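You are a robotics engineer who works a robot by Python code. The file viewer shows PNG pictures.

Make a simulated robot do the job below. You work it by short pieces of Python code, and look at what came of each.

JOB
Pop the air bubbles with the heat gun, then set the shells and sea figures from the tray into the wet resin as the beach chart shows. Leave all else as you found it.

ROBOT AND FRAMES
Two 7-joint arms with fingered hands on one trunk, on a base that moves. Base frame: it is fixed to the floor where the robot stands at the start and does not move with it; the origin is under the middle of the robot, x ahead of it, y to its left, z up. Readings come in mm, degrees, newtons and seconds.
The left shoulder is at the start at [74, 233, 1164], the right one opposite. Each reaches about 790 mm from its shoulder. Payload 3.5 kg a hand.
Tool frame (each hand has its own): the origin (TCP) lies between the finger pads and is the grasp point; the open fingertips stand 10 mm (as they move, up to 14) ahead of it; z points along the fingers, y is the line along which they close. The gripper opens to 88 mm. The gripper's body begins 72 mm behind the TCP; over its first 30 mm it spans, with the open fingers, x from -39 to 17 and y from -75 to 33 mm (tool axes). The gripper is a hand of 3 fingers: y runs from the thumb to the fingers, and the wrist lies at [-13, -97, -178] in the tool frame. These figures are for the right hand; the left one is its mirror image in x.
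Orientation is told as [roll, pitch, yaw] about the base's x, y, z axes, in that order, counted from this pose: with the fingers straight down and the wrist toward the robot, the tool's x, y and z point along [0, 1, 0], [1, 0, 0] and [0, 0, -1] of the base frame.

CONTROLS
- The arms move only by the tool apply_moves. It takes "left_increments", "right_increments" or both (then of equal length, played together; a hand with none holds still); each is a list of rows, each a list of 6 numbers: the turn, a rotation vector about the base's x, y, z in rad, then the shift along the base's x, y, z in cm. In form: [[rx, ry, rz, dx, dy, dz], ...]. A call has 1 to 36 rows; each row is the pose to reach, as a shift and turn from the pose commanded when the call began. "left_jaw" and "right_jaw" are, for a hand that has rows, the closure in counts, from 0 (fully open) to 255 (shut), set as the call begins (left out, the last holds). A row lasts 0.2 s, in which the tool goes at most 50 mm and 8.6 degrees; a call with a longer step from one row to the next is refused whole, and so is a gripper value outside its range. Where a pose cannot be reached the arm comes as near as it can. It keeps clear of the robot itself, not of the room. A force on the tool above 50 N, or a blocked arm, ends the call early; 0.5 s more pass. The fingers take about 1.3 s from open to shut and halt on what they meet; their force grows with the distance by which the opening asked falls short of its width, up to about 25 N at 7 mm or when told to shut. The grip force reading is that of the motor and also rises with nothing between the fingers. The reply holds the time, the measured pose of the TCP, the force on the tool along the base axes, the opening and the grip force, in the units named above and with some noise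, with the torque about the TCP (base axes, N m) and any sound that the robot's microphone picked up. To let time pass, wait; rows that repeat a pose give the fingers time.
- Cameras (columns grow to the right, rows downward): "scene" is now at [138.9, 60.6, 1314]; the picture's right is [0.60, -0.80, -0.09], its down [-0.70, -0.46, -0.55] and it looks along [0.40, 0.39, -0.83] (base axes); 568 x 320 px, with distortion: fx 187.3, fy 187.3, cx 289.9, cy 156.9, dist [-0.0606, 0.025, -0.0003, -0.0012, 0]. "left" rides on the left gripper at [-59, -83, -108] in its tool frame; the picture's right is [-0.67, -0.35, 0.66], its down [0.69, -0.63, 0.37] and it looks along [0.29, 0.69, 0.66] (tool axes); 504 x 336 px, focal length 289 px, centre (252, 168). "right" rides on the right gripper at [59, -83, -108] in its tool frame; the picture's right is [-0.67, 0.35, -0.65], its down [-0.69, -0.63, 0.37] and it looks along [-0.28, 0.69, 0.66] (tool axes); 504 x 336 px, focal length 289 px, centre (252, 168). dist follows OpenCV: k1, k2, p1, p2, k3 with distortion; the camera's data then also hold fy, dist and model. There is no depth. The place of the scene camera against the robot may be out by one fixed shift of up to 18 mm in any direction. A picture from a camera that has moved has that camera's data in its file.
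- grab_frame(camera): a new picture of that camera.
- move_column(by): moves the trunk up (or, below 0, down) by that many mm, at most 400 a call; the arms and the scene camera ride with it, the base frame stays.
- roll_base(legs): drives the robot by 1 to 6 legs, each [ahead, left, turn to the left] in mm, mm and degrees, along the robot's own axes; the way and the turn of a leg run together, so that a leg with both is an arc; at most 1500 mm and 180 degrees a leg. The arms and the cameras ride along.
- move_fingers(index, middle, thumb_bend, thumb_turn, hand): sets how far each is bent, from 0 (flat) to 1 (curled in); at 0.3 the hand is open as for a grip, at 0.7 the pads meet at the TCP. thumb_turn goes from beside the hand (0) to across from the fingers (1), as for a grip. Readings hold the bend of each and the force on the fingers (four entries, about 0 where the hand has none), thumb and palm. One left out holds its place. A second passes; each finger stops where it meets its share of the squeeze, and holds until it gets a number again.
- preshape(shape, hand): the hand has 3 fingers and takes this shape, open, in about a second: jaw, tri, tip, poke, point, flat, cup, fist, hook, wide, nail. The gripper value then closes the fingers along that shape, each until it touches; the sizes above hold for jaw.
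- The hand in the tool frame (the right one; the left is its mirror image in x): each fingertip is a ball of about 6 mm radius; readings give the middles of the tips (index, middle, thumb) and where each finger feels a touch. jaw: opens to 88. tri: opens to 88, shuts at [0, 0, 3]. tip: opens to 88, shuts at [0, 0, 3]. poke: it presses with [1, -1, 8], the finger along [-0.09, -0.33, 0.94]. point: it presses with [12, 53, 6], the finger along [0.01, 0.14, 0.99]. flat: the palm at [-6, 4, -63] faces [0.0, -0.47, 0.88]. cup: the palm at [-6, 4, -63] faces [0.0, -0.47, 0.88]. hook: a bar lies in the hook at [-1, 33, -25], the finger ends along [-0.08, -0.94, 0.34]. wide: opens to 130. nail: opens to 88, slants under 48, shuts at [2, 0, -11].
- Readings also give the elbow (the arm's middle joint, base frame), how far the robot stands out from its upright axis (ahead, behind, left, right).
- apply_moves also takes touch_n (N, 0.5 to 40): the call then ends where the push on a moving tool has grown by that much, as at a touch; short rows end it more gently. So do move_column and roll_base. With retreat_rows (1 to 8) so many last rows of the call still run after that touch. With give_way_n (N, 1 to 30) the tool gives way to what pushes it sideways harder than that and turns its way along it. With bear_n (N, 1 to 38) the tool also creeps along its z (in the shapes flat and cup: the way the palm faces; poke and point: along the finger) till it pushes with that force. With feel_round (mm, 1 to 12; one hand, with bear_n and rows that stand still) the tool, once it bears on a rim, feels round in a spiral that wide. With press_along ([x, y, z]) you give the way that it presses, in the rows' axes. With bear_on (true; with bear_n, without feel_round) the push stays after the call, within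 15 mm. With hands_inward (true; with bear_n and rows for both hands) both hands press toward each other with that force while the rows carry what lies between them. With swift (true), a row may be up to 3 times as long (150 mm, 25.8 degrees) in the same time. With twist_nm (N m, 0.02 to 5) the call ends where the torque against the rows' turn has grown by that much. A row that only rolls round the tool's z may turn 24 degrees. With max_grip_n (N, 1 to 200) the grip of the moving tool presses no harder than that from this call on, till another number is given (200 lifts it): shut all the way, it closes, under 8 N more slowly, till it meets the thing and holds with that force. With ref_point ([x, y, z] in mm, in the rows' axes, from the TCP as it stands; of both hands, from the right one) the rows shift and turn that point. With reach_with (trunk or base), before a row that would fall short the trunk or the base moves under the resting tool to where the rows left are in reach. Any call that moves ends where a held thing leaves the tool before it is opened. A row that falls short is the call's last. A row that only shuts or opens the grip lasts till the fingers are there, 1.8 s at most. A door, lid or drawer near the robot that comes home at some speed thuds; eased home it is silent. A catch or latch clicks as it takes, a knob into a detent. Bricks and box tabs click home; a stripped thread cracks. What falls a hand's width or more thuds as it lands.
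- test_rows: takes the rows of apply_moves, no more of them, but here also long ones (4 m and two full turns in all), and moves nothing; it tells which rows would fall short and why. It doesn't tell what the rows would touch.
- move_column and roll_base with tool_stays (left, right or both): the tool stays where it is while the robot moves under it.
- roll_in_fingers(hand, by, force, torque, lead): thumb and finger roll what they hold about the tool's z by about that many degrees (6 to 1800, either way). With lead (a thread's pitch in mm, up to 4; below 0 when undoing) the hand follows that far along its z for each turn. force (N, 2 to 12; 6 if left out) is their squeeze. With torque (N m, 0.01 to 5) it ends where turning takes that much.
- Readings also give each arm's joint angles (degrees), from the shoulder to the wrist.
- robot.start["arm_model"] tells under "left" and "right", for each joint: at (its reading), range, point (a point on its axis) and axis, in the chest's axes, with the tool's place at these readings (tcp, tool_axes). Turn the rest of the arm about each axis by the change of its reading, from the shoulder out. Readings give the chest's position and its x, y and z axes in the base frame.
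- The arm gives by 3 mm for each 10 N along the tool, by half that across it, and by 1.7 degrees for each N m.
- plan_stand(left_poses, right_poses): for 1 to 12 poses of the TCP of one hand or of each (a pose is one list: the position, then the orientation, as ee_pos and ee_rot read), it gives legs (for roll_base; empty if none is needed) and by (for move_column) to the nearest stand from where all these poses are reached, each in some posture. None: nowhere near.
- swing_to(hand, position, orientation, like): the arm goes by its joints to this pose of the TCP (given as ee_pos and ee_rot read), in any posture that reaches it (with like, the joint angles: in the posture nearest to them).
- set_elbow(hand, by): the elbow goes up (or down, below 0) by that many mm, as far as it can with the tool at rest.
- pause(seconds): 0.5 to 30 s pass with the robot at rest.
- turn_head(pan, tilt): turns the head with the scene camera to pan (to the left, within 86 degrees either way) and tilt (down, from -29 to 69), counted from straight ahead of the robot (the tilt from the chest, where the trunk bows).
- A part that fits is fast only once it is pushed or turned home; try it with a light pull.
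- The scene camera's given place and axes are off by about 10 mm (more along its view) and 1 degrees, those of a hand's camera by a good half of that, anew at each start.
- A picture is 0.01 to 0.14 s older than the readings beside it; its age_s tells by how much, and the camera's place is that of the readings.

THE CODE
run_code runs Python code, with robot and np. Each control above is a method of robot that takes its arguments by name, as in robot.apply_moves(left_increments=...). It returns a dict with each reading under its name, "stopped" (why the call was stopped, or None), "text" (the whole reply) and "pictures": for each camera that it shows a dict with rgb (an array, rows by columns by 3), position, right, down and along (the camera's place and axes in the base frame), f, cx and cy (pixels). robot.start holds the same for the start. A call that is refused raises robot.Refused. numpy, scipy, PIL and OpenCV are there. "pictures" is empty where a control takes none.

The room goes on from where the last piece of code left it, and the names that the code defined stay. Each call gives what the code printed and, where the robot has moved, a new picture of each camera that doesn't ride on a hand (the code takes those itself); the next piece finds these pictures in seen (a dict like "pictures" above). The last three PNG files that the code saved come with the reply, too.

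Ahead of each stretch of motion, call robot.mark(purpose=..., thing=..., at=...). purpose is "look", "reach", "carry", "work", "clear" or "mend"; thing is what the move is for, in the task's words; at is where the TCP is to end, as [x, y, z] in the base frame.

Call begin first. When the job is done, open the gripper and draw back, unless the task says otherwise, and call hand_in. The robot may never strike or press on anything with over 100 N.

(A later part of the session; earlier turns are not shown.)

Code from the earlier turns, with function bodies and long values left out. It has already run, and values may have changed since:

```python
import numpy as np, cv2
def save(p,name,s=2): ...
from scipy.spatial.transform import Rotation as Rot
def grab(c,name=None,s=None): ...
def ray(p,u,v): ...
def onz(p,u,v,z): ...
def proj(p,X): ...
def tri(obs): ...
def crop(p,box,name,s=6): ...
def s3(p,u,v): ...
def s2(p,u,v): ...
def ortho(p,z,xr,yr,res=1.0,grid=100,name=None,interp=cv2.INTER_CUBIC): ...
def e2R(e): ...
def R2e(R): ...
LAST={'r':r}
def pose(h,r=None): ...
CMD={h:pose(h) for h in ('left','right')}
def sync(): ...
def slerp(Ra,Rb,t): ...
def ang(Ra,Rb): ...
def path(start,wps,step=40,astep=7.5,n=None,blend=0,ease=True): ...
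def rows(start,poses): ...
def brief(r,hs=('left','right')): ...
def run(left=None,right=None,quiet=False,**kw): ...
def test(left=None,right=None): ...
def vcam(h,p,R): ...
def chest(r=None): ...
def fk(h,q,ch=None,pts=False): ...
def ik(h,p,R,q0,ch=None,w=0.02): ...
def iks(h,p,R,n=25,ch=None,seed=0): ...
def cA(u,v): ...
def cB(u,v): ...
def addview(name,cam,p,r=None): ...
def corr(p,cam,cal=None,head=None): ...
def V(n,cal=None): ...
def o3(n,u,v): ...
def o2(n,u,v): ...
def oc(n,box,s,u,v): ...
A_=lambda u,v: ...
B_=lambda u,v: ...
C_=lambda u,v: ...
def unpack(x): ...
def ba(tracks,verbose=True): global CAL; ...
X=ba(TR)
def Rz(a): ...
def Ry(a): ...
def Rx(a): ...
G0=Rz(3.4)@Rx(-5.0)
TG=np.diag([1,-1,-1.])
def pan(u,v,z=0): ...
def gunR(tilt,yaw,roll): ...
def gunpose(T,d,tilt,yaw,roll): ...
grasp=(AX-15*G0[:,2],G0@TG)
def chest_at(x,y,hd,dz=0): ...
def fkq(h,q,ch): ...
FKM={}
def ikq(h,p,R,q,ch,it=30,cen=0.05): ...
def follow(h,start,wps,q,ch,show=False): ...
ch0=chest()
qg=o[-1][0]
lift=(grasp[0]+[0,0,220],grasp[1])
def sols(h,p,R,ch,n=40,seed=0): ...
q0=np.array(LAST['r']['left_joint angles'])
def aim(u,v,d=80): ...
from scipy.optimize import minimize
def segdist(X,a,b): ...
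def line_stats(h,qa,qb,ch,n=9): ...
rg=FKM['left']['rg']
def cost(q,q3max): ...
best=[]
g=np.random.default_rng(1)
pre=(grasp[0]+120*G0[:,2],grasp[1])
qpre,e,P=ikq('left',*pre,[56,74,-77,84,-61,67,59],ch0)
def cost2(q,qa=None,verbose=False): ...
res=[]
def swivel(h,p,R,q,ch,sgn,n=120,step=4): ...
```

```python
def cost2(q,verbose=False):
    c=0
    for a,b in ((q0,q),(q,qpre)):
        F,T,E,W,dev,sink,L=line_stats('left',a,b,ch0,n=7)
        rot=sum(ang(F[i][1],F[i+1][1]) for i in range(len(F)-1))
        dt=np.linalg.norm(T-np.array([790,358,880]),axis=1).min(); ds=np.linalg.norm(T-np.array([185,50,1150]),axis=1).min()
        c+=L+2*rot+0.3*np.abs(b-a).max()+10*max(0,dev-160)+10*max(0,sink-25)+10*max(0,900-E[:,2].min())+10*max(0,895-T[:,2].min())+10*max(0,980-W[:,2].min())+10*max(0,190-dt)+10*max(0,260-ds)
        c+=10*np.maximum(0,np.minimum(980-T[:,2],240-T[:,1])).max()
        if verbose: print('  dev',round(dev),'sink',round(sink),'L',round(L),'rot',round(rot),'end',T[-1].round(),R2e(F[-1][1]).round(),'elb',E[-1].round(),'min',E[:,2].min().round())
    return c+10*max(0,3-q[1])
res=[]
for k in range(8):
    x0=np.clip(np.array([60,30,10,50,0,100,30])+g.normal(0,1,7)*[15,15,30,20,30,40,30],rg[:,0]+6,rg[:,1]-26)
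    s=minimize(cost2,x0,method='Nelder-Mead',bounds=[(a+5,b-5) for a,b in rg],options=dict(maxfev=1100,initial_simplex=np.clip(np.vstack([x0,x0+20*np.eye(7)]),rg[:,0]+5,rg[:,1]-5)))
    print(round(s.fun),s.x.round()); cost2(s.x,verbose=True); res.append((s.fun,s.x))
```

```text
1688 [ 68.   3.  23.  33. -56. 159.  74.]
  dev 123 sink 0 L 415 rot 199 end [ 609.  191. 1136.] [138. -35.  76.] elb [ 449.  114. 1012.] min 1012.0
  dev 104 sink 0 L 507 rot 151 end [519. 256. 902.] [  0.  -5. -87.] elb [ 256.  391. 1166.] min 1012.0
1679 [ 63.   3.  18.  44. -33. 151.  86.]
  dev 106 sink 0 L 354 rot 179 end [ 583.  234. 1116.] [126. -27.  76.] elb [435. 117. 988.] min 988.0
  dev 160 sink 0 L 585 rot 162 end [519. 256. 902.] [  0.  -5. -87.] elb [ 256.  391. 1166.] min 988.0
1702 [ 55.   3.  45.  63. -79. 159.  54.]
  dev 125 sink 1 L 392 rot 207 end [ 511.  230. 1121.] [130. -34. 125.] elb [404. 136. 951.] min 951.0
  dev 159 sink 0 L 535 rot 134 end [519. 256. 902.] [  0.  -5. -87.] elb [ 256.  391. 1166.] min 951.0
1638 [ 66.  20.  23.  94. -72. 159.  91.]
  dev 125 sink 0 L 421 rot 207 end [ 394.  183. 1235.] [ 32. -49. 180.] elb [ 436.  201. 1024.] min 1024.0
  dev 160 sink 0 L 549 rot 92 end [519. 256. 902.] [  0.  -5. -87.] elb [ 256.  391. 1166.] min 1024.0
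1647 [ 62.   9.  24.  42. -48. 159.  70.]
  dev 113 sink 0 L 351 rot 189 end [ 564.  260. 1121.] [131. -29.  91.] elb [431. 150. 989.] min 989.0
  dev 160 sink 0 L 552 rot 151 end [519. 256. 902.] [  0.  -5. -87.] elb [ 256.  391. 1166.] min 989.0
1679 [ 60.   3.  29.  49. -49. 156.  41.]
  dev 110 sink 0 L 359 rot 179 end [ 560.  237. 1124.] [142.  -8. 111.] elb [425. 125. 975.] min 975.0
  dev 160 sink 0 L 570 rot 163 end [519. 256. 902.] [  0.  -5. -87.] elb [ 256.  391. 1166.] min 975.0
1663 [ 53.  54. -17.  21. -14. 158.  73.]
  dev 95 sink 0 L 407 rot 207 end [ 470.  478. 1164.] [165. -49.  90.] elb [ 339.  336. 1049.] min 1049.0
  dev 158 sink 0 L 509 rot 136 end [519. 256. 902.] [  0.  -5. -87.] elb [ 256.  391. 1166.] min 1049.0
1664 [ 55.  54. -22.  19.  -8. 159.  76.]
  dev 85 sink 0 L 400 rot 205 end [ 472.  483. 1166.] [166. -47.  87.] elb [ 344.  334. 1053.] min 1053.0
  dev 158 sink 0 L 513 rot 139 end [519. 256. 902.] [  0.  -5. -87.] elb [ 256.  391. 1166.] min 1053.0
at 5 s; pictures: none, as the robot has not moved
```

```python
for qm in (np.array([62,12,20,45,-45,155,72.]),np.array([56,45,-12,28,-15,155,75.]),np.array([59,28,5,36,-30,155,74.])):
    print(qm); cost2(qm,verbose=True)
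    for a,b in ((q0,qm),(qm,qpre)):
        for t in np.linspace(0,1,6)[1:]:
            p,R,P,_=fkq('left',a+(b-a)*t,ch0); print('    tcp',p.round(),'wr',P[5].round(),'elb',P[3].round(),'cam',(p+R@[-59,-83,-108]).round())
```

```text
[ 62.  12.  20.  45. -45. 155.  72.]
  dev 126 sink 0 L 383 rot 189 end [ 560.  260. 1150.] [129. -34.  93.] elb [431. 165. 996.] min 996.0
  dev 158 sink 0 L 544 rot 146 end [519. 256. 902.] [  0.  -5. -87.] elb [ 256.  391. 1166.] min 996.0
    tcp [ 394.  381. 1025.] wr [ 378.  388. 1227.] elb [ 483.  136. 1138.] cam [ 376.  316. 1157.]
    tcp [ 387.  396. 1081.] wr [ 478.  387. 1263.] elb [ 477.  147. 1103.] cam [ 447.  320. 1193.]
    tcp [ 413.  385. 1147.] wr [ 587.  349. 1243.] elb [ 467.  156. 1068.] cam [ 530.  299. 1177.]
    tcp [ 479.  338. 1183.] wr [ 675.  293. 1155.] elb [ 452.  161. 1032.] cam [ 589.  273. 1107.]
    tcp [ 560.  260. 1150.] wr [ 707.  244. 1010.] elb [431. 165. 996.] cam [ 607.  257. 1009.]
    tcp [ 564.  189. 1222.] wr [ 694.  283. 1096.] elb [ 422.  228. 1022.] cam [ 593.  270. 1100.]
    tcp [ 579.  120. 1198.] wr [ 671.  292. 1143.] elb [ 398.  284. 1053.] cam [ 578.  254. 1133.]
    tcp [ 592.  107. 1108.] wr [ 642.  300. 1144.] elb [ 362.  332. 1088.] cam [ 560.  252. 1110.]
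    tcp [579. 161. 996.] wr [ 598.  325. 1113.] elb [ 314.  369. 1127.] cam [ 524.  285. 1057.]
    tcp [519. 256. 902.] wr [ 525.  369. 1070.] elb [ 256.  391. 1166.] cam [ 455.  345. 1002.]
[ 56.  45. -12.  28. -15. 155.  75.]
  dev 132 sink 0 L 425 rot 199 end [ 515.  427. 1161.] [156. -45.  87.] elb [ 369.  305. 1035.] min 1035.0
  dev 169 sink 0 L 507 rot 139 end [519. 256. 902.] [  0.  -5. -87.] elb [ 256.  391. 1166.] min 1035.0
    tcp [ 391.  431. 1064.] wr [ 362.  404. 1264.] elb [ 477.  170. 1145.] cam [ 366.  344. 1183.]
    tcp [ 382.  466. 1150.] wr [ 460.  407. 1327.] elb [ 461.  211. 1117.] cam [ 433.  362. 1241.]
    tcp [ 406.  462. 1218.] wr [ 580.  389. 1294.] elb [ 438.  247. 1089.] cam [ 516.  363. 1220.]
    tcp [ 464.  439. 1228.] wr [ 649.  401. 1155.] elb [ 407.  278. 1061.] cam [ 554.  390. 1121.]
    tcp [ 515.  427. 1161.] wr [602. 465. 982.] elb [ 369.  305. 1035.] cam [ 507.  455. 1016.]
    tcp [ 562.  328. 1201.] wr [ 612.  457. 1053.] elb [ 355.  329. 1062.] cam [ 526.  420. 1091.]
    tcp [ 588.  243. 1161.] wr [ 612.  433. 1094.] elb [ 337.  350. 1088.] cam [ 533.  373. 1113.]
    tcp [ 588.  206. 1074.] wr [ 599.  406. 1106.] elb [ 314.  368. 1115.] cam [ 524.  339. 1092.]
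    tcp [563. 218. 978.] wr [ 570.  384. 1095.] elb [ 287.  382. 1141.] cam [ 498.  331. 1048.]
    tcp [519. 256. 902.] wr [ 525.  369. 1070.] elb [ 256.  391. 1166.] cam [ 455.  345. 1002.]
[ 59.  28.   5.  36. -30. 155.  74.]
  dev 143 sink 0 L 405 rot 192 end [ 551.  342. 1148.] [141. -39.  89.] elb [ 408.  238. 1009.] min 1009.0
  dev 178 sink 0 L 521 rot 143 end [519. 256. 902.] [  0.  -5. -87.] elb [ 256.  391. 1166.] min 1009.0
    tcp [ 394.  406. 1043.] wr [ 371.  397. 1244.] elb [ 481.  153. 1141.] cam [ 372.  330. 1168.]
    tcp [ 388.  433. 1112.] wr [ 470.  399. 1294.] elb [ 471.  179. 1110.] cam [ 442.  342. 1215.]
    tcp [ 413.  427. 1178.] wr [ 585.  370. 1270.] elb [ 456.  202. 1077.] cam [ 526.  332. 1198.]
    tcp [ 477.  390. 1203.] wr [ 669.  343. 1157.] elb [ 435.  221. 1043.] cam [ 579.  330. 1113.]
    tcp [ 551.  342. 1148.] wr [674. 346. 986.] elb [ 408.  238. 1009.] cam [ 574.  353. 1002.]
    tcp [ 571.  254. 1209.] wr [ 667.  364. 1068.] elb [ 394.  281. 1038.] cam [ 571.  343. 1090.]
    tcp [ 588.  177. 1180.] wr [ 651.  359. 1114.] elb [ 371.  319. 1068.] cam [ 563.  311. 1121.]
    tcp [ 593.  154. 1091.] wr [ 626.  351. 1123.] elb [ 340.  351. 1101.] cam [ 546.  294. 1100.]
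    tcp [572. 188. 987.] wr [ 586.  354. 1104.] elb [ 301.  376. 1134.] cam [ 513.  308. 1052.]
    tcp [519. 256. 902.] wr [ 525.  369. 1070.] elb [ 256.  391. 1166.] cam [ 455.  345. 1002.]
at 5 s; pictures: none, as the robot has not moved
```

```python
def swing(h,q=None,target=None,ch=None):
    if target is None:
        p,R,_,_=fkq(h,np.array(q,float),ch or chest())
    else: p,R=target
    r=robot.swing_to(hand=h,position=list(map(float,p)),orientation=list(map(float,R2e(R))),like=list(map(float,q)))
    LAST['r']=r; CMD[h]=(np.array(p,float),R)
    if r['stopped']: CMD[h]=pose(h)
    brief(r,[h]); return r
robot.mark(purpose='reach',thing='heat gun',at=list(map(float,grasp[0])))
try:
    r=swing('left',[62,12,20,45,-45,155,72.])
    if not r['stopped']:
        r=swing('left',qpre,pre)
    L2=grab('left','l2'); addview('L2','left',L2)
except robot.Refused as e: print('refused',e)
```

```text
refused it found no way there; nothing moved
at 5 s; pictures: scene
```

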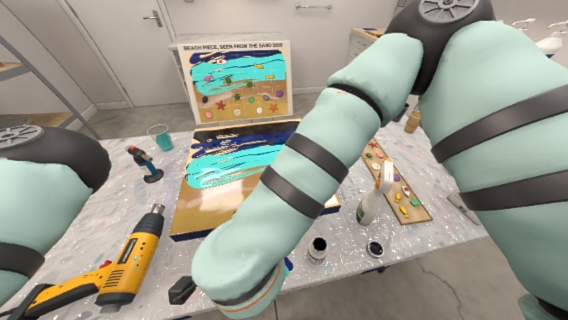

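```python
def fkv(h,Q,ch):
    m=FKM[h]; n=len(Q); R=np.tile(np.eye(3),(n,1,1)); t=np.zeros((n,3)); P=[]
    for i in range(7):
        a,p,K,K2=m['j'][i]; P.append(R@p+t)
        th=np.radians(Q[:,i]-m['at'][i])[:,None,None]; Ri=np.eye(3)+np.sin(th)*K+(1-np.cos(th))*K2
        t=np.einsum('nij,nj->ni',R,p-Ri@p)+t; R=R@Ri
    cp,cR=ch
    return (R@m['tcp']+t)@cR.T+cp, cR@R@m['T'], np.stack(P,1)@cR.T+cp
def camgap(h,T,R,P):
    C=T+R@np.array([-59 if h=='left' else 59,-83,-108.]); a=P[:,4]+(P[:,4]-P[:,5])*0.4; d=P[:,5]-a
    t=np.clip(((C-a)*d).sum(1)/(d*d).sum(1),0,1); return np.linalg.norm(C-a-t[:,None]*d,axis=1)
T,R,P=fkv('left',np.array([q0,qpre,[62,12,20,45,-45,155,72.],[25,48,-11,82,128,-110,-51]]),ch0); print(camgap('left',T,R,P))
qpreB,e,P=ikq('left',*pre,[35,60,-30,90,140,-100,-55],ch0); print(qpreB.round(),e,P[3].round())
tt=np.linspace(0,1,9)[:,None]
def costN(x,qend,verbose=False):
    qs=[q0]+list(x.reshape(-1,7))+[qend]; c=0
    for a,b in zip(qs[:-1],qs[1:]):
        Q=a+(b-a)*tt; T,R,P=fkv('left',Q,ch0); E=P[:,3];W=P[:,5]
        dev=segdist(T,T[0],T[-1]).max(); sink=min(T[0,2],T[-1,2])-T[:,2].min(); L=np.linalg.norm(np.diff(T,axis=0),axis=1).sum()
        rot=np.degrees(np.arccos(np.clip(((R[1:]*R[:-1]).sum((1,2))-1)/2,-1,1))).sum()
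        dt=np.linalg.norm(T-np.array([790,358,880]),axis=1).min(); ds=np.linalg.norm(T-np.array([185,50,1150]),axis=1).min(); cg=camgap('left',T,R,P).min()
        c+=L+2*rot+0.3*np.abs(b-a).max()+10*(max(0,dev-160)+max(0,sink-25)+max(0,900-E[:,2].min())+max(0,895-T[:,2].min())+max(0,980-W[:,2].min())+max(0,190-dt)+max(0,280-ds)+max(0,72-cg))
        c+=10*np.maximum(0,np.minimum(980-T[:,2],240-T[:,1])).max()+10*max(0,3-b[1])
        if verbose: print('  q',b.round(),'dev',round(dev),'sink',round(sink),'L',round(L),'rot',round(rot),'end',T[-1].round(),R2e(R[-1]).round(),'elb',E[-1].round(),'cg',round(cg))
    return c
from scipy.optimize import differential_evolution
RES={}
for nm,qe in (('A',qpre),('B',qpreB)):
    s=differential_evolution(costN,[(a+8,b-8) for a,b in rg],args=(qe,),maxiter=90,popsize=12,seed=1,tol=1e-3,polish=False)
    print(nm,round(s.fun)); costN(s.x,qe,True); RES[nm]=s.x
```

```text
[76.02031894 93.89835439 42.69305512 68.96787761]
[  30.   60.   -9.   92.  144. -117.  -36.] 1.757497329328051e-07 [ 243.  364. 1016.]
A 1781
  q [ 38.  62. -10.  34. -18. 155.  -6.] dev 159 sink 0 L 539 rot 218 end [ 459.  489. 1163.] [154. -36. 176.] elb [ 268.  366. 1037.] cg 73
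  q [ 65.  86. -73.  93. -63.  78.  65.] dev 133 sink 0 L 471 rot 138 end [519. 256. 902.] [  0.  -5. -87.] elb [ 256.  391. 1166.] cg 73
B 2120
  q [66.  3. 40. 46. 29. 99. 27.] dev 111 sink 0 L 377 rot 164 end [ 658.  414. 1072.] [-146.   39.  133.] elb [ 443.  125. 1003.] cg 76
  q [  30.   60.   -9.   92.  144. -117.  -36.] dev 159 sink 0 L 691 rot 248 end [519. 256. 902.] [  0.  -5. -87.] elb [ 243.  364. 1016.] cg 58
at 5 s; pictures: none, as the robot has not moved
```

```python
def costM(x):
    c=costN(x,qpre)
    for a,b in ((q0,x),(x,qpre)):
        T,R,P=fkv('left',a+(b-a)*tt,ch0); c+=10*max(0,76-camgap('left',T,R,P).min())
    return c+5*max(0,x[5]-150)
s=differential_evolution(costM,[(20,80),(20,100),(-60,40),(12,100),(-90,50),(60,156),(-80,60)],maxiter=120,popsize=12,seed=2,tol=1e-4,polish=False)
qm=s.x; print(s.fun); costN(qm,qpre,True)
for a,b in ((q0,qm),(qm,qpre)):
    T,R,P=fkv('left',a+(b-a)*tt,ch0)
    for i in range(0,9,2): print('tcp',T[i].round(),'wr',P[i,5].round(),'elb',P[i,3].round(),'gap',camgap('left',T,R,P)[i].round())
```

```text
1804.0226441108402
  q [ 33.  60.  -3.  40. -15. 151.  -5.] dev 160 sink 0 L 534 rot 213 end [ 442.  489. 1167.] [156. -32. 175.] elb [ 253.  365. 1025.] cg 76
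  q [ 65.  86. -73.  93. -63.  78.  65.] dev 145 sink 0 L 497 rot 142 end [519. 256. 902.] [  0.  -5. -87.] elb [ 256.  391. 1166.] cg 76
tcp [404. 352. 992.] wr [ 307.  346. 1170.] elb [ 486.  122. 1172.] gap 76.0
tcp [ 326.  464. 1061.] wr [ 344.  425. 1260.] elb [ 462.  208. 1113.] gap 76.0
tcp [ 283.  505. 1180.] wr [ 447.  453. 1288.] elb [ 408.  278. 1064.] gap 76.0
tcp [ 348.  492. 1254.] wr [ 531.  491. 1167.] elb [ 335.  330. 1033.] gap 76.0
tcp [ 442.  489. 1167.] wr [448. 572. 982.] elb [ 253.  365. 1025.] gap 76.0
tcp [ 442.  489. 1167.] wr [448. 572. 982.] elb [ 253.  365. 1025.] gap 76.0
tcp [ 541.  352. 1159.] wr [ 516.  520. 1049.] elb [ 268.  375. 1062.] gap 79.0
tcp [ 572.  257. 1079.] wr [ 550.  459. 1082.] elb [ 273.  382. 1099.] gap 82.0
tcp [556. 233. 980.] wr [ 552.  406. 1086.] elb [ 269.  387. 1134.] gap 88.0
tcp [519. 256. 902.] wr [ 525.  369. 1070.] elb [ 256.  391. 1166.] gap 94.0
at 5 s; pictures: none, as the robot has not moved
```

```python
robot.mark(purpose='reach',thing='heat gun',at=list(map(float,grasp[0])))
try:
    r=swing('left',qm)
    if not r['stopped']:
        r=swing('left',qpre,pre)
    L2=grab('left','l2'); addview('L2','left',L2)
except robot.Refused as e: print('refused',e)
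```

```text
refused it found no way there; nothing moved
at 5 s; pictures: scene
```

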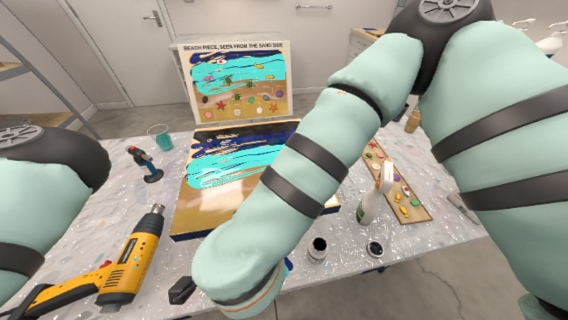

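```python
p,R,_,_=fkq('left',qm,ch0)
t=test(left=[(p,R)]); print({k:v for k,v in t.items() if k not in('text','pictures')})
print('---')
t=test(left=[pre,grasp,lift,aim(-40,20),aim(100,20),aim(230,20),aim(490,20)])
print('---')
t=test(left=[pre,grasp,lift,aim(-40,230),aim(230,230),aim(490,230)])
```

```text
left hand would fall short: row 1 (row 1: joint 1, 3 at its end (1 is at the shoulder); short by 72.0 mm and 48.0 degrees; another posture of the arm reaches the last pose; with reach_with the robot looks for a place from which the rows are in reach)
left fingertips at the last pose, as now bent (base frame): [[398.0, 486.0, 1193.0], [401.0, 498.0, 1199.0], [483.0, 484.0, 1142.0]]
{'stopped': None, 'left hand would fall short': 'row 1 (row 1: joint 1, 3 at its end (1 is at the shoulder); short by 72.0 mm and 48.0 degrees; another posture of the arm reaches the last pose; with reach_with the robot looks for a place from which the rows are in reach)', 'left fingertips at the last pose, as now bent (base frame)': [[398.0, 486.0, 1193.0], [401.0, 498.0, 1199.0], [483.0, 484.0, 1142.0]]}
---
left hand would fall short: row 4, 5, 6, 7 (row 4: joint 3, 6 at its end (1 is at the shoulder); short by 53.0 mm and 50.0 degrees; the last pose is in reach with the trunk moved by 150.0 mm; with reach_with the robot looks for a place from which the rows are in reach)
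left fingertips at the last pose, as now bent (base frame): [[642.0, -370.0, 1099.0], [645.0, -371.0, 1085.0], [548.0, -346.0, 1075.0]]
---
left hand would fall short: row 4, 5, 6 (row 4: joint 3, 6 at its end (1 is at the shoulder); short by 77.0 mm and 50.0 degrees; another posture of the arm reaches the last pose; with reach_with the robot looks for a place from which the rows are in reach)
left fingertips at the last pose, as now bent (base frame): [[804.0, -343.0, 1093.0], [811.0, -342.0, 1080.0], [716.0, -339.0, 1048.0]]
at 5 s; pictures: scene
```

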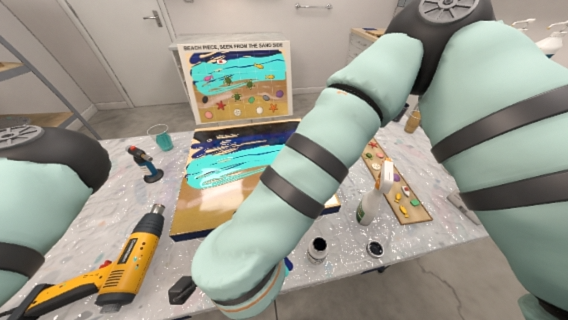

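```python
def costK(x,qend,verbose=False):
    qs=[q0]+list(x.reshape(-1,7))+[qend]; c=0; n=len(qs)-1
    Q=np.vstack([a+(b-a)*tt for a,b in zip(qs[:-1],qs[1:])]); TT,RR,PP=fkv('left',Q,ch0); CG=camgap('left',TT,RR,PP)
    for k in range(n):
        sl=slice(9*k,9*k+9); T,R,P=TT[sl],RR[sl],PP[sl]; a,b=qs[k],qs[k+1]; E=P[:,3];W=P[:,5]
        dev=np.linalg.norm(T-(T[0]+(T[-1]-T[0])*tt),axis=1).max(); sink=min(T[0,2],T[-1,2])-T[:,2].min(); L=np.linalg.norm(np.diff(T,axis=0),axis=1).sum()
        rot=np.degrees(np.arccos(np.clip(((R[1:]*R[:-1]).sum((1,2))-1)/2,-1,1))).sum()
        dt=np.linalg.norm(T-np.array([790,358,880]),axis=1).min(); ds=np.linalg.norm(T-np.array([185,50,1150]),axis=1).min(); cg=CG[sl][1:].min()
        c+=L+2*rot+0.3*np.abs(b-a).max()+10*(max(0,dev-140)+max(0,sink-20)+max(0,920-E[:,2].min())+max(0,895-T[:,2].min())+max(0,980-W[:,2].min())+max(0,190-dt)+max(0,300-ds)+max(0,78-cg))
        c+=10*np.maximum(0,np.minimum(980-T[:,2],240-T[:,1])).max()+10*max(0,15-b[1])+10*max(0,abs(b[5])-120)
        if verbose: print('  q',b.round(),'dev',round(dev),'sink',round(sink),'L',round(L),'rot',round(rot),'end',T[-1].round(),R2e(R[-1]).round(),'elb',E[-1].round(),'wr',W[-1].round(),'cg',round(cg))
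    return c
def cmaes(f,x0,sig,lo,hi,it=150,lam=30,seed=0):
    g=np.random.default_rng(seed); n=len(x0); m=x0.copy(); C=np.eye(n)*sig**2; mu=lam//4; w=np.log(mu+.5)-np.log(np.arange(1,mu+1)); w/=w.sum(); best=(1e18,m)
    for k in range(it):
        X=np.clip(g.multivariate_normal(m,C,lam),lo,hi); y=np.array([f(x) for x in X]); i=np.argsort(y)[:mu]
        if y[i[0]]<best[0]: best=(y[i[0]],X[i[0]])
        D=X[i]-m; C=0.85*C+0.15*(D.T*w)@D+1e-3*np.eye(n); m=m+w@D
    return best
lo=np.tile(rg[:,0]+15,2);hi=np.tile(rg[:,1]-15,2)
OUT=[]
for sd,x0 in enumerate([np.r_[70,30,70,50,20,100,-10, 50,60,-30,45,-40,90,30],np.r_[60,40,60,40,30,60,-60, 50,60,-40,45,-40,60,60],np.r_[40,30,50,80,-10,110,-20, 40,50,-20,80,-80,100,40]]):
    f,x=cmaes(lambda x:costK(x,qpre),x0.astype(float),18,lo,hi,seed=sd); print(round(f)); costK(x,qpre,True); OUT.append((f,x))
```

```text
1546
  q [ 43.  15.  27.  78.  10. 120.  29.] dev 131 sink 0 L 352 rot 157 end [ 452.  404. 1138.] [167.  21. 133.] elb [353. 196. 922.] wr [ 592.  328. 1013.] cg 76
  q [  1.  79.  -1.  68. -26. 120.  26.] dev 62 sink 0 L 150 rot 123 end [ 441.  391. 1070.] [ 43. -71. -97.] elb [ 128.  393. 1084.] wr [ 350.  566. 1023.] cg 78
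  q [ 65.  86. -73.  93. -63.  78.  65.] dev 62 sink 0 L 245 rot 78 end [519. 256. 902.] [  0.  -5. -87.] elb [ 256.  391. 1166.] wr [ 525.  369. 1070.] cg 82
1546
  q [ 43.  15.  25.  78.   9. 120.  29.] dev 135 sink 0 L 361 rot 158 end [ 457.  397. 1142.] [167.  19. 132.] elb [354. 196. 922.] wr [ 595.  323. 1013.] cg 76
  q [  0.  81.  -3.  70. -24. 120.  25.] dev 59 sink 0 L 146 rot 122 end [ 441.  386. 1069.] [ 41. -72. -96.] elb [ 128.  394. 1090.] wr [ 351.  562. 1022.] cg 78
  q [ 65.  86. -73.  93. -63.  78.  65.] dev 60 sink 0 L 240 rot 78 end [519. 256. 902.] [  0.  -5. -87.] elb [ 256.  391. 1166.] wr [ 525.  369. 1070.] cg 82
1546
  q [ 42.  15.  25.  79.  11. 120.  30.] dev 133 sink 0 L 356 rot 156 end [ 455.  398. 1142.] [166.  21. 130.] elb [354. 196. 922.] wr [ 595.  319. 1018.] cg 76
  q [  0.  81.  -3.  70. -24. 120.  24.] dev 61 sink 0 L 150 rot 123 end [ 442.  384. 1073.] [ 45. -71. -99.] elb [ 128.  395. 1092.] wr [ 354.  560. 1026.] cg 78
  q [ 65.  86. -73.  93. -63.  78.  65.] dev 59 sink 0 L 241 rot 78 end [519. 256. 902.] [  0.  -5. -87.] elb [ 256.  391. 1166.] wr [ 525.  369. 1070.] cg 83
at 5 s; pictures: none, as the robot has not moved
```

```python
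x=OUT[0][1].reshape(2,7)
robot.mark(purpose='reach',thing='heat gun',at=list(map(float,grasp[0])))
try:
    r=swing('left',x[0])
    if not r['stopped']: r=swing('left',x[1])
    if not r['stopped']: r=swing('left',qpre,pre)
    L2=grab('left','l2'); addview('L2','left',L2)
except robot.Refused as e: print('refused',e)
```

```text
refused it found no way there; nothing moved
at 5 s; pictures: scene
```

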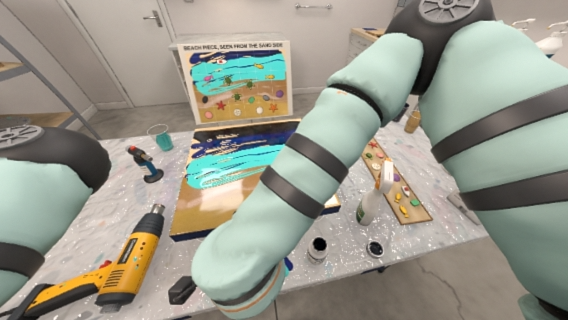

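```python
qs=[q0,x[0],x[1],qpre]
Q=np.vstack([a+(b-a)*np.linspace(0,1,7)[1:,None] for a,b in zip(qs[:-1],qs[1:])])
T,R,P=fkv('left',Q,ch0)
wps=[(T[i],R[i]) for i in range(len(T))]
for cen in (0.0,0.05):
    q=q0.copy(); st=CMD['left']
    for i,w in enumerate(wps):
        for p,Rr in path(st,[w],ease=False): q,e,PP=ikq('left',p,Rr,q,ch0,it=12,cen=cen)
        st=w
        if i%2==1: print(i,w[0].round(),q.round(),round(e),PP[3].round(),'plan',Q[i].round())
test(left=wps)
test(left=wps+[grasp,lift,aim(-40,230),aim(230,230),aim(400,230)])
```

```text
1 [ 333.  428. 1029.] [ 82.  11.  79. 116.  47. 135.  14.] 0 [ 469.  160. 1078.] plan [ 83.  11.  80. 116.  48. 133.  15.]
3 [ 333.  453. 1119.] [ 62.  14.  52.  97.  28. 129.  20.] 0 [422. 189. 992.] plan [ 63.  13.  53.  97.  29. 127.  22.]
5 [ 452.  404. 1138.] [ 42.  16.  25.  78.  10. 122.  28.] 0 [351. 201. 922.] plan [ 43.  15.  27.  78.  10. 120.  29.]
7 [ 441.  400. 1171.] [ 30.  34.  21.  75.  -4. 117.  32.] 0 [274. 283. 926.] plan [ 29.  37.  17.  75.  -2. 120.  28.]
9 [ 453.  384. 1144.] [ 17.  50.  18.  72. -22. 115.  37.] 0 [195. 341. 964.] plan [ 15.  58.   8.  71. -14. 120.  27.]
11 [ 441.  391. 1070.] [  3.  68.  15.  69. -41. 118.  39.] 0 [ 132.  379. 1033.] plan [  1.  79.  -1.  68. -26. 120.  26.]
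13 [495. 300. 997.] [ 17.  70.  -5.  76. -56. 110.  49.] 0 [ 181.  385. 1044.] plan [ 22.  82. -25.  77. -38. 106.  39.]
15 [512. 254. 938.] [ 29.  72. -19.  84. -73. 103.  60.] 0 [ 219.  386. 1060.] plan [ 43.  84. -49.  85. -51.  92.  52.]
17 [519. 256. 902.] [ 37.  74. -29.  92. -90.  97.  70.] 0 [ 239.  388. 1081.] plan [ 65.  86. -73.  93. -63.  78.  65.]
1 [ 333.  428. 1029.] [102.  11.  97. 116.  54. 101.  32.] 0 [ 485.  129. 1175.] plan [ 83.  11.  80. 116.  48. 133.  15.]
3 [ 333.  453. 1119.] [85.  3. 81. 97. 24. 93. 51.] 0 [ 476.  115. 1081.] plan [ 63.  13.  53.  97.  29. 127.  22.]
5 [ 452.  404. 1138.] [ 57.  -2.  59.  78.  -8. 100.  58.] 0 [408. 115. 953.] plan [ 43.  15.  27.  78.  10. 120.  29.]
7 [ 441.  400. 1171.] [ 43.  15.  52.  75. -29. 105.  61.] 0 [346. 205. 920.] plan [ 29.  37.  17.  75.  -2. 120.  28.]
9 [ 453.  384. 1144.] [ 27.  33.  43.  72. -47. 114.  59.] 0 [254. 288. 923.] plan [ 15.  58.   8.  71. -14. 120.  27.]
11 [ 441.  391. 1070.] [  7.  59.  26.  69. -55. 120.  48.] 0 [147. 364. 998.] plan [  1.  79.  -1.  68. -26. 120.  26.]
13 [495. 300. 997.] [ 17.  67.  -1.  76. -60. 111.  51.] 0 [ 183.  380. 1032.] plan [ 22.  82. -25.  77. -38. 106.  39.]
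15 [512. 254. 938.] [ 29.  73. -22.  84. -71. 101.  59.] 0 [ 219.  388. 1066.] plan [ 43.  84. -49.  85. -51.  92.  52.]
17 [519. 256. 902.] [ 41.  78. -36.  92. -84.  92.  69.] 0 [ 240.  391. 1099.] plan [ 65.  86. -73.  93. -63.  78.  65.]
left hand would fall short: row 8, 9, 10, 11, 12, 13, 14, 15, 16, 17, 18 (row 8: joint 1, 3 at its end (1 is at the shoulder); short by 2.0 mm and 62.0 degrees; another posture of the arm reaches the last pose; with reach_with the robot looks for a place from which the rows are in reach)
left fingertips at the last pose, as now bent (base frame): [[516.0, 205.0, 905.0], [530.0, 205.0, 904.0], [515.0, 304.0, 897.0]]
left hand would fall short: row 8, 9, 10, 11, 12, 13, 14, 15, 16, 17, 18, 19, 20, 21, 22, 23 (row 8: joint 1, 3 at its end (1 is at the shoulder); short by 2.0 mm and 62.0 degrees; another posture of the arm reaches the last pose; with reach_with the robot looks for a place from which the rows are in reach)
left fingertips at the last pose, as now bent (base frame): [[787.0, -255.0, 1093.0], [794.0, -254.0, 1080.0], [699.0, -250.0, 1048.0]]
at 5 s; pictures: scene
```

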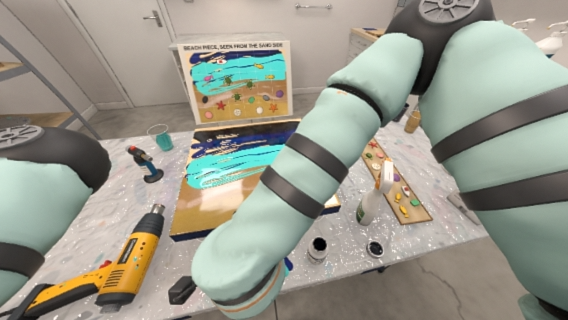

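```python
for i in (1,2,3,4,5,6):
    up=swivel('left',*wps[i],Q[i],ch0,+1,n=200); dn=swivel('left',*wps[i],Q[i],ch0,-1,n=200)
    allq=up[::-1]+dn[1:]
    zs=np.array([E[2] for q,E in allq]); k=zs.argmin()
    QQ=np.array([q for q,E in allq]); cg=camgap('left',*fkv('left',QQ,ch0))
    print(i,wps[i][0].round(),R2e(wps[i][1]).round(),len(allq),'gap',cg.min().round(),cg[k].round())
    for j in (0,len(up)-1,k,len(allq)-1): print('     ',allq[j][0].round(),allq[j][1].round())
for i in (3,4,5,6):
    test(left=wps[:i+1])
```

```text
1 [ 333.  428. 1029.] [19. 41. 13.] 77 gap 65.0 65.0
      [170.  59. 145. 113. -49.  41. 146.] [ 239.  249. 1428.]
      [ 83.  11.  80. 116.  48. 133.  15.] [ 470.  159. 1081.]
      [ 71.  14.  70. 116.  31. 163.  -7.] [ 445.  187. 1033.]
      [ 71.  14.  70. 116.  31. 163.  -7.] [ 445.  187. 1033.]
2 [ 318.  449. 1072.] [44. 62. 32.] 68 gap 66.0 66.0
      [151.  42. 147. 105. -43.  57. 131.] [ 346.  193. 1406.]
      [ 73.  12.  67. 106.  38. 130.  19.] [ 451.  173. 1037.]
      [ 61.  19.  55. 106.  22. 162.  -7.] [415. 214. 999.]
      [ 61.  19.  55. 106.  22. 162.  -7.] [415. 214. 999.]
3 [ 333.  453. 1119.] [110.  67.  93.] 66 gap 68.0 68.0
      [136.  29. 147.  96. -52.  76. 124.] [ 420.  156. 1347.]
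      [ 63.  13.  53.  97.  29. 127.  22.] [425. 184. 995.]
      [ 52.  24.  38.  96.  13. 163. -10.] [380. 241. 973.]
      [ 52.  24.  38.  96.  13. 163. -10.] [380. 241. 973.]
4 [ 381.  439. 1148.] [151.  47. 127.] 66 gap 70.0 74.0
      [121.  18. 146.  87. -66.  95. 115.] [ 469.  128. 1263.]
      [ 53.  14.  40.  87.  19. 123.  26.] [393. 192. 957.]
      [ 48.  21.  30.  87.  18. 138.  12.] [369. 226. 952.]
      [ 44.  30.  20.  87.   6. 163. -12.] [344. 265. 957.]
5 [ 452.  404. 1138.] [167.  21. 133.] 69 gap 68.0 78.0
      [106.  10. 145.  78. -89. 118. 102.] [ 486.  113. 1171.]
      [ 43.  15.  27.  78.  10. 120.  29.] [353. 196. 922.]
      [ 43.  15.  27.  78.  10. 120.  29.] [353. 196. 922.]
      [ 38.  36.  -2.  77.   3. 162. -13.] [315. 283. 951.]
6 [ 441.  406. 1160.] [165.   2. 139.] 76 gap 56.0 78.0
      [ 33.  49.  -9.  76.  -2. 163. -17.] [274. 329. 975.]
      [ 36.  26.  22.  76.   4. 120.  29.] [312. 248. 921.]
      [ 39.  18.  33.  76.  -2. 112.  40.] [333. 217. 917.]
      [ 102.   18.  147.   76. -118.  143.   90.] [ 480.  160. 1162.]
every row is in reach
left fingertips at the last pose, as now bent (base frame): [[327.0, 467.0, 1073.0], [330.0, 480.0, 1077.0], [331.0, 433.0, 1166.0]]
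every row is in reach
left fingertips at the last pose, as now bent (base frame): [[355.0, 460.0, 1112.0], [361.0, 472.0, 1116.0], [399.0, 411.0, 1186.0]]
every row is in reach
left fingertips at the last pose, as now bent (base frame): [[415.0, 433.0, 1122.0], [423.0, 444.0, 1126.0], [481.0, 368.0, 1157.0]]
every row is in reach
left fingertips at the last pose, as now bent (base frame): [[399.0, 433.0, 1160.0], [407.0, 444.0, 1164.0], [476.0, 372.0, 1164.0]]
at 5 s; pictures: scene
```

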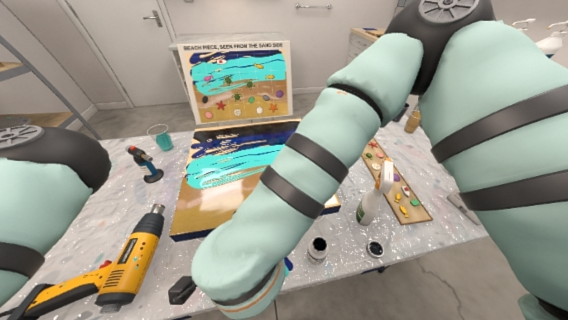

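```python
def tq(left=None,right=None):
    kw={}
    for h,ps in (('left',left),('right',right)):
        if ps: kw[h+'_increments']=rows(CMD[h],list(ps))
    try: return robot.test_rows(**kw)['text'].split('\n')[0]
    except robot.Refused as e: return 'REFUSED '+str(e)
ROUTES={}
for q6 in (100,80,60,40):
    def f(y):
        y=y.copy(); y[5]=y[12]=q6; return costK(y,qpre)
    fv,y=cmaes(f,OUT[0][1].copy(),12,lo,hi,it=90,seed=1); y[5]=y[12]=q6
    print(q6,round(fv)); costK(y,qpre,True)
    qs=[q0,y[:7],y[7:],qpre]
    Q=np.vstack([a+(b-a)*np.linspace(0,1,7)[1:,None] for a,b in zip(qs[:-1],qs[1:])]); T,R,P=fkv('left',Q,ch0)
    w=[(T[i],R[i]) for i in range(len(T))]; ROUTES[q6]=(y,Q,w)
    print(tq(left=w+[grasp,lift,aim(-40,230),aim(230,230),aim(400,230)]))
```

```text
100 1643
  q [ 43.  15.  26.  83.  30. 100.  52.] dev 140 sink 0 L 387 rot 152 end [ 467.  437. 1159.] [158.  21. 108.] elb [357. 196. 924.] wr [ 586.  320. 1044.] cg 76
  q [ -6.  83.  -1.  72.  -6. 100.  51.] dev 70 sink 0 L 173 rot 131 end [ 459.  414. 1074.] [-44. -72.  -6.] elb [ 112.  394. 1101.] wr [ 331.  561. 1019.] cg 82
  q [ 65.  86. -73.  93. -63.  78.  65.] dev 70 sink 0 L 261 rot 87 end [519. 256. 902.] [  0.  -5. -87.] elb [ 256.  391. 1166.] wr [ 525.  369. 1070.] cg 84
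left hand would fall short: row 8, 9, 10, 11, 12, 13, 14, 15, 16, 17, 18, 19, 20, 21, 22, 23 (row 8: joint 1, 3 at its end (1 is at the shoulder); short by 2.0 mm and 65.0 degrees; another posture of the arm reaches the last pose; with reach_with the robot looks for a place from which the rows are in reach)
80 1777
  q [44. 15. 34. 85. 52. 80. 60.] dev 140 sink 0 L 407 rot 147 end [ 474.  510. 1144.] [158.  30.  94.] elb [358. 198. 927.] wr [ 564.  352. 1055.] cg 78
  q [-10.  81.   1.  70.  10.  80.  72.] dev 90 sink 0 L 215 rot 137 end [ 476.  474. 1063.] [-77. -54.  37.] elb [ 100.  390. 1093.] wr [ 307.  567. 1001.] cg 91
  q [ 65.  86. -73.  93. -63.  78.  65.] dev 93 sink 0 L 309 rot 107 end [519. 256. 902.] [  0.  -5. -87.] elb [ 256.  391. 1166.] wr [ 525.  369. 1070.] cg 91
left hand would fall short: row 8, 9, 10, 11, 12, 13, 14, 15, 16, 17, 18, 19, 20, 21, 22, 23 (row 8: joint 1, 3 at its end (1 is at the shoulder); short by 4.0 mm and 72.0 degrees; another posture of the arm reaches the last pose; with reach_with the robot looks for a place from which the rows are in reach)
60 1938
  q [45. 15. 41. 89. 75. 60. 81.] dev 140 sink 1 L 428 rot 135 end [ 476.  565. 1130.] [132.  26.  60.] elb [359. 201. 929.] wr [ 532.  379. 1074.] cg 78
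  q [-13.  78.   5.  69.  24.  60. 108.] dev 95 sink 0 L 220 rot 136 end [ 474.  545. 1062.] [-100.  -20.   58.] elb [  88.  385. 1082.] wr [287. 572. 990.] cg 99
  q [ 65.  86. -73.  93. -63.  78.  65.] dev 127 sink 0 L 396 rot 140 end [519. 256. 902.] [  0.  -5. -87.] elb [ 256.  391. 1166.] wr [ 525.  369. 1070.] cg 94
left hand would fall short: row 9, 10, 11, 12, 13, 14, 15, 16, 17, 18, 19, 20, 21, 22, 23 (row 9: joint 3, 6 at its end (1 is at the shoulder); short by 3.0 mm and 75.0 degrees; another posture of the arm reaches the last pose; with reach_with the robot looks for a place from which the rows are in reach)
40 2060
  q [ 43.  15.  53. 102. 149.  40.  37.] dev 139 sink 1 L 447 rot 128 end [ 499.  602. 1137.] [125.  26.  24.] elb [345. 207. 920.] wr [ 446.  410. 1096.] cg 85
  q [-12.  93.  -7.  69.  69.  40. 117.] dev 79 sink 0 L 181 rot 126 end [ 498.  635. 1100.] [-106.    6.   75.] elb [ 115.  397. 1152.] wr [ 310.  581. 1049.] cg 101
  q [ 65.  86. -73.  93. -63.  78.  65.] dev 121 sink 0 L 486 rot 172 end [519. 256. 902.] [  0.  -5. -87.] elb [ 256.  391. 1166.] wr [ 525.  369. 1070.] cg 94
left hand would fall short: row 10, 16, 17, 18, 19, 20, 21, 22, 23 (row 10: the arm is stretched; short by 10.0 mm and 162.0 degrees; another posture of the arm reaches the last pose; with reach_with the robot looks for a place from which the rows are in reach)
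at 5 s; pictures: scene
```

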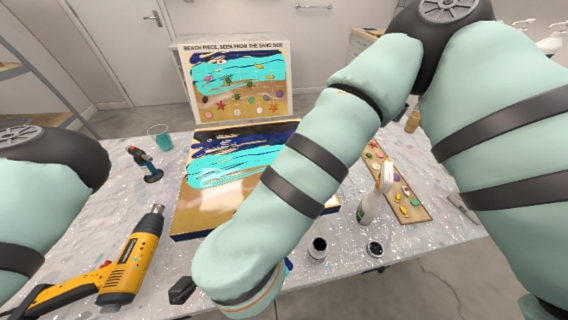

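```python
for q6 in (100,80):
  y,Q,w=ROUTES[q6]
  for i in (5,6,7):
    X_=(w[i][0]+[0,0,30],w[i][1]); q,e,_=ikq('left',*X_,Q[i],ch0,cen=0)
    up=swivel('left',*X_,q,ch0,+1,n=200); dn=swivel('left',*X_,q,ch0,-1,n=200)
    allq=up[::-1]+dn[1:]
    zs=np.array([E[2] for q,E in allq]); k=zs.argmin()
    QQ=np.array([q for q,E in allq]); cg=camgap('left',*fkv('left',QQ,ch0))
    print(q6,i,X_[0].round(),R2e(X_[1]).round(),len(allq),'gap',cg.min().round(),cg[k].round(),'angle from start',round(ang(CMD['left'][1],X_[1])),'to pre',round(ang(pre[1],X_[1])))
    for j in (0,k,len(allq)-1): print('     ',allq[j][0].round(),allq[j][1].round())
    print('   ',tq(left=[X_]))
```

```text
100 5 [ 467.  437. 1189.] [158.  21. 108.] 82 gap 59.0 86.0 angle from start 150 to pre 167
      [115.  10. 146.  85. -93.  99. 129.] [ 481.   99. 1224.]
      [45. 16. 26. 85. 32. 97. 49.] [366. 201. 934.]
      [ 42.  51. -15.  85.  29. 162.   1.] [ 308.  333. 1007.]
    every row is in reach
100 6 [ 450.  441. 1211.] [165.   3. 116.] 90 gap 61.0 90.0 angle from start 169 to pre 175
      [ 38.  65. -24.  84.  25. 164.  -3.] [ 262.  370. 1043.]
      [41. 19. 33. 84. 18. 85. 61.] [342. 218. 924.]
      [ 111.   19.  147.   84. -118.  122.  119.] [ 478.  149. 1211.]
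    every row is in reach
100 7 [ 448.  435. 1222.] [170. -17. 122.] 100 gap 64.0 91.0 angle from start 171 to pre 156
      [ 35.  77. -35.  83.  23. 162.  -4.] [ 227.  391. 1086.]
      [37. 22. 40. 83. -0. 79. 75.] [318. 236. 917.]
      [ 106.   26.  146.   83. -152.  152.   97.] [ 469.  193. 1196.]
    left hand would fall short: row 1 (row 1: joint 1, 3 at its end (1 is at the shoulder); short by 89.0 mm and 61.0 degrees; another posture of the arm reaches the last pose; with reach_with the robot looks for a place from which the rows are in reach)
80 5 [ 474.  510. 1174.] [158.  30.  94.] 93 gap 35.0 94.0 angle from start 144 to pre 155
      [116.  16. 146.  87. -95.  76. 145.] [ 477.  124. 1237.]
      [45. 19. 30. 86. 56. 83. 53.] [360. 216. 936.]
      [ 44.  67. -29.  86.  64. 164.  19.] [ 278.  372. 1066.]
    every row is in reach
80 6 [ 452.  517. 1204.] [170.  13. 105.] 99 gap 39.0 98.0 angle from start 163 to pre 173
      [ 42.  77. -40.  85.  61. 161.  18.] [ 245.  390. 1100.]
      [40. 23. 35. 85. 43. 70. 63.] [332. 237. 927.]
      [ 111.   23.  146.   85. -117.   98.  137.] [ 472.  170. 1222.]
    every row is in reach
80 7 [ 450.  510. 1223.] [-180.   -6.  110.] 109 gap 41.0 99.0 angle from start 176 to pre 169
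      [ 48.  87. -60.  84.  56. 162.  16.] [ 225.  398. 1144.]
      [36. 24. 41. 83. 21. 60. 80.] [309. 249. 920.]
      [ 106.   30.  146.   83. -142.  122.  123.] [ 461.  210. 1204.]
    left hand would fall short: row 1 (row 1: joint 1, 3 at its end (1 is at the shoulder); short by 99.0 mm and 62.0 degrees; another posture of the arm reaches the last pose; with reach_with the robot looks for a place from which the rows are in reach)
at 5 s; pictures: scene
```

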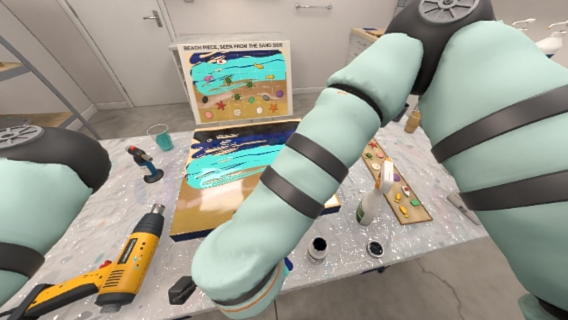

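```python
robot.mark(purpose='reach',thing='heat gun',at=list(map(float,grasp[0])))
ok=None
for q6 in (100,80):
    y=ROUTES[q6][0]
    for qq in (y[:7],y[:7]+[12,3,0,-15,0,0,0]):
        try:
            r=swing('left',qq); ok=(q6,qq); break
        except robot.Refused as e: print(q6,qq.round(),'refused',e)
    if ok: break
print(ok)
```

```text
100 [ 43.  15.  26.  83.  30. 100.  52.] refused it found no way there; nothing moved
100 [ 55.  18.  26.  68.  30. 100.  52.] refused it found no way there; nothing moved
80 [44. 15. 34. 85. 52. 80. 60.] refused it found no way there; nothing moved
80 [56. 18. 34. 70. 52. 80. 60.] refused it found no way there; nothing moved
None
at 5 s; pictures: scene
```

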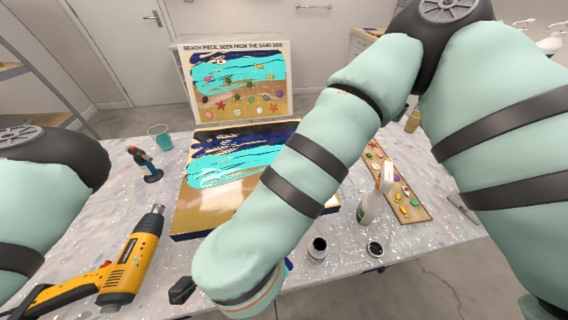

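```python
y,Q,w=ROUTES[100]
X_=(w[5][0]+[0,0,30],w[5][1])
pl=path(CMD['left'],[X_],step=45,astep=8.2)
print(len(pl),[(p+R@[13,-97,-178]).round().tolist() for p,R in pl[::4]])
print(tq(left=pl))
robot.mark(purpose='reach',thing='heat gun',at=list(map(float,grasp[0])))
r=run(left=pl)
```

```text
20 [[324.0, 344.0, 1180.0], [430.0, 310.0, 1231.0], [527.0, 282.0, 1224.0], [590.0, 274.0, 1175.0], [604.0, 294.0, 1109.0]]
every row is in reach
t 10.5 stopped None
left [465.3, 436.1, 1189.3] [158.1, 21.2, 107.8] F [0.1, 0.4, -0.1] T [0.0, 0.01, -0.02] w 87.5 g 0.0 ff [0.0, 0.0, 0.0, 0.1, 0.1, 0.1] 
   q [42.9, 20.8, 20.4, 86.9, 35.1, 103.3, 42.8] elb [352.1, 219.8, 934.6]
  >> left joints allow a turn about the tool's z of: [80.0, -170.0]
at 11 s; pictures: scene
```

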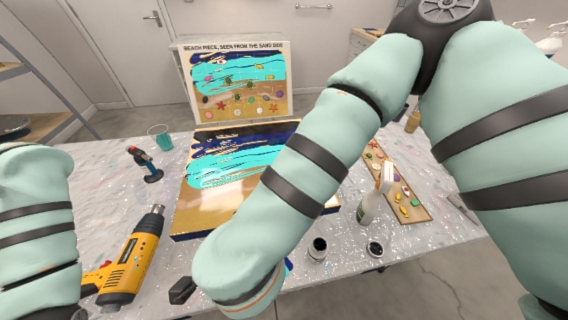

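```python
qn=np.array(LAST['r']['left_joint angles']); ch0=chest()
def sim(h,poses,cen=0.0,every=4,q=None,ch=None):
    q=np.array(LAST['r'][h+'_joint angles']) if q is None else np.array(q); ch=ch or chest(); out=[]
    for i,(p,R) in enumerate(poses):
        q,e,P=ikq(h,p,R,q,ch,it=12,cen=cen); out.append((q,e,P))
        if every and (i%every==every-1 or i==len(poses)-1): print(i,np.round(p),q.round(),round(e),'elb',P[3].round(),'wr',P[5].round())
    return out
mid=(np.array([470,380,1090.]),w[11][1])
for nm,wp in (('direct',[pre]),('via',[mid,pre])):
    pl=path(CMD['left'],wp,step=45,astep=8.2,blend=200)
    print(nm,len(pl)); sim('left',pl)
    print(tq(left=pl+[grasp,lift,aim(-40,230),aim(230,230),aim(400,230)]))
```

```text
direct 22
3 [ 475.  407. 1141.] [ 49.   4.  26.  95.  41. 107.  27.] 0 elb [386. 138. 932.] wr [ 589.  243. 1106.]
7 [ 485.  372. 1086.] [ 59.  -9.  36. 103.  44. 119.   7.] 0 elb [415.  65. 963.] wr [ 578.  205. 1154.]
11 [ 496.  338. 1031.] [ 73. -17.  56. 107.  44. 132. -13.] 0 elb [ 441.   21. 1017.] wr [ 558.  222. 1186.]
15 [506. 304. 977.] [ 93. -16.  88. 107.  44. 137. -30.] 0 elb [ 467.   11. 1097.] wr [ 537.  278. 1176.]
19 [516. 269. 922.] [104.  -1. 118.  98.  38. 143. -47.] 0 elb [ 485.   67. 1160.] wr [ 526.  346. 1109.]
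21 [519. 256. 902.] [105.   6. 128.  93.  34. 145. -53.] 0 elb [ 487.  101. 1168.] wr [ 526.  369. 1070.]
left hand would fall short: row 25, 26, 27 (row 25: the arm would meet the robot's body; short by 164.0 mm and 282.0 degrees; another posture of the arm reaches the last pose; with reach_with the robot looks for a place from which the rows are in reach)
via 27
3 [ 467.  425. 1167.] [ 31.  30.  14.  80.  23. 102.  52.] 0 elb [286. 264. 918.] wr [544. 369. 988.]
7 [ 468.  410. 1143.] [ 19.  42.  11.  76.   8. 102.  58.] 0 elb [216. 311. 933.] wr [473. 439. 942.]
11 [ 469.  396. 1118.] [ 8. 57.  9. 75. -4. 99. 60.] 0 elb [153. 354. 980.] wr [399. 500. 958.]
15 [ 474.  373. 1080.] [ -0.  71.   8.  77. -18.  96.  60.] 0 elb [ 122.  382. 1046.] wr [ 366.  530. 1011.]
19 [ 489.  333. 1019.] [  7.  81.  -4.  80. -37.  95.  57.] 0 elb [ 145.  397. 1095.] wr [ 404.  514. 1056.]
23 [508. 286. 947.] [ 27.  82. -24.  87. -63.  92.  61.] 0 elb [ 197.  399. 1107.] wr [ 480.  442. 1074.]
26 [519. 256. 902.] [ 41.  78. -37.  92. -84.  92.  69.] 0 elb [ 241.  392. 1101.] wr [ 525.  369. 1070.]
left hand would fall short: row 25, 30, 31, 32 (row 25: joint 6 at its end (1 is at the shoulder); short by 18.0 mm and 292.0 degrees; another posture of the arm reaches the last pose; with reach_with the robot looks for a place from which the rows are in reach)
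at 11 s; pictures: scene
```

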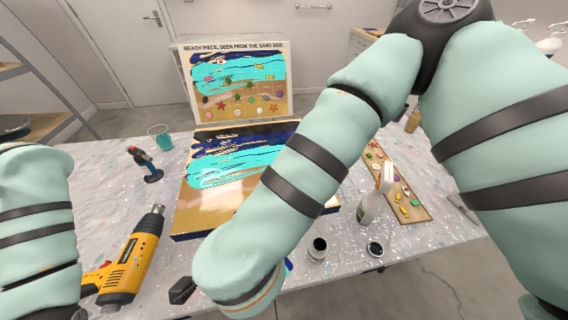

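```python
done=False
try:
    r=swing('left',qpre,pre); done=True
except robot.Refused as e: print('refused',e)
if not done:
    mid=(np.array([480,370,1110.]),w[11][1])
    pl=path(CMD['left'],[mid,pre],step=45,astep=8.2,blend=200,ease=False)
    part=pl[:18]; sim('left',part); print(tq(left=part))
    r=run(left=part)
```

```text
t 13.4 stopped None
left [521.0, 256.4, 902.4] [-0.1, -4.9, -86.7] F [-0.8, 1.6, -0.3] T [0.01, 0.01, -0.01] w 88.1 g 0.1 ff [0.0, 0.0, 0.0, 0.0, 0.1, 0.0] 
   q [62.5, 86.4, -69.6, 94.2, -64.3, 78.2, 65.6] elb [252.2, 390.2, 1163.2]
at 13 s; pictures: scene
```

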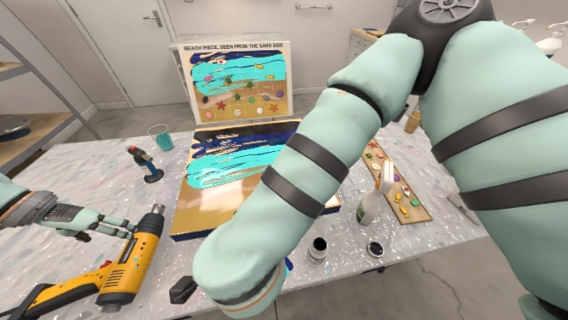

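```python
L2=grab('left','l2',3); addview('L2','left',L2); S3=grab('scene'); addview('S3','scene',S3)
crop(S3,(0,160,200,320),'a.png',8)
for nm in ('L2','S3'):
    print(nm,[proj(V(nm),x)[0].round(1).tolist() for x in X[[3,4,5,13,14,16,21]]])
tp,tR=pose('left'); T=np.array(LAST['r']['left_fingertips'])@tR.T+tp; print(T,(proj(V('S3'),T)-[0,160])*8)
```

```text
L2 [[310.7, 274.9], [386.2, 215.3], [363.4, 189.2], [304.7, 221.7], [316.8, 211.2], [261.9, 146.8], [233.8, 125.7]]
S3 [[131.0, 238.3], [117.0, 263.8], [126.2, 262.8], [143.6, 243.0], [141.5, 247.8], [174.9, 240.8], [168.8, 235.3]]
[[518.53626451 207.0031197  904.81831025]
 [532.43464685 207.39179341 903.52451701]
 [518.92875331 306.18614686 897.02324283]] [[1044.83258737  601.39455791]
 [1073.49641095  556.57696416]
 [ 707.25626194  615.41798701]]
at 13 s; pictures: l2.png, a.png
```

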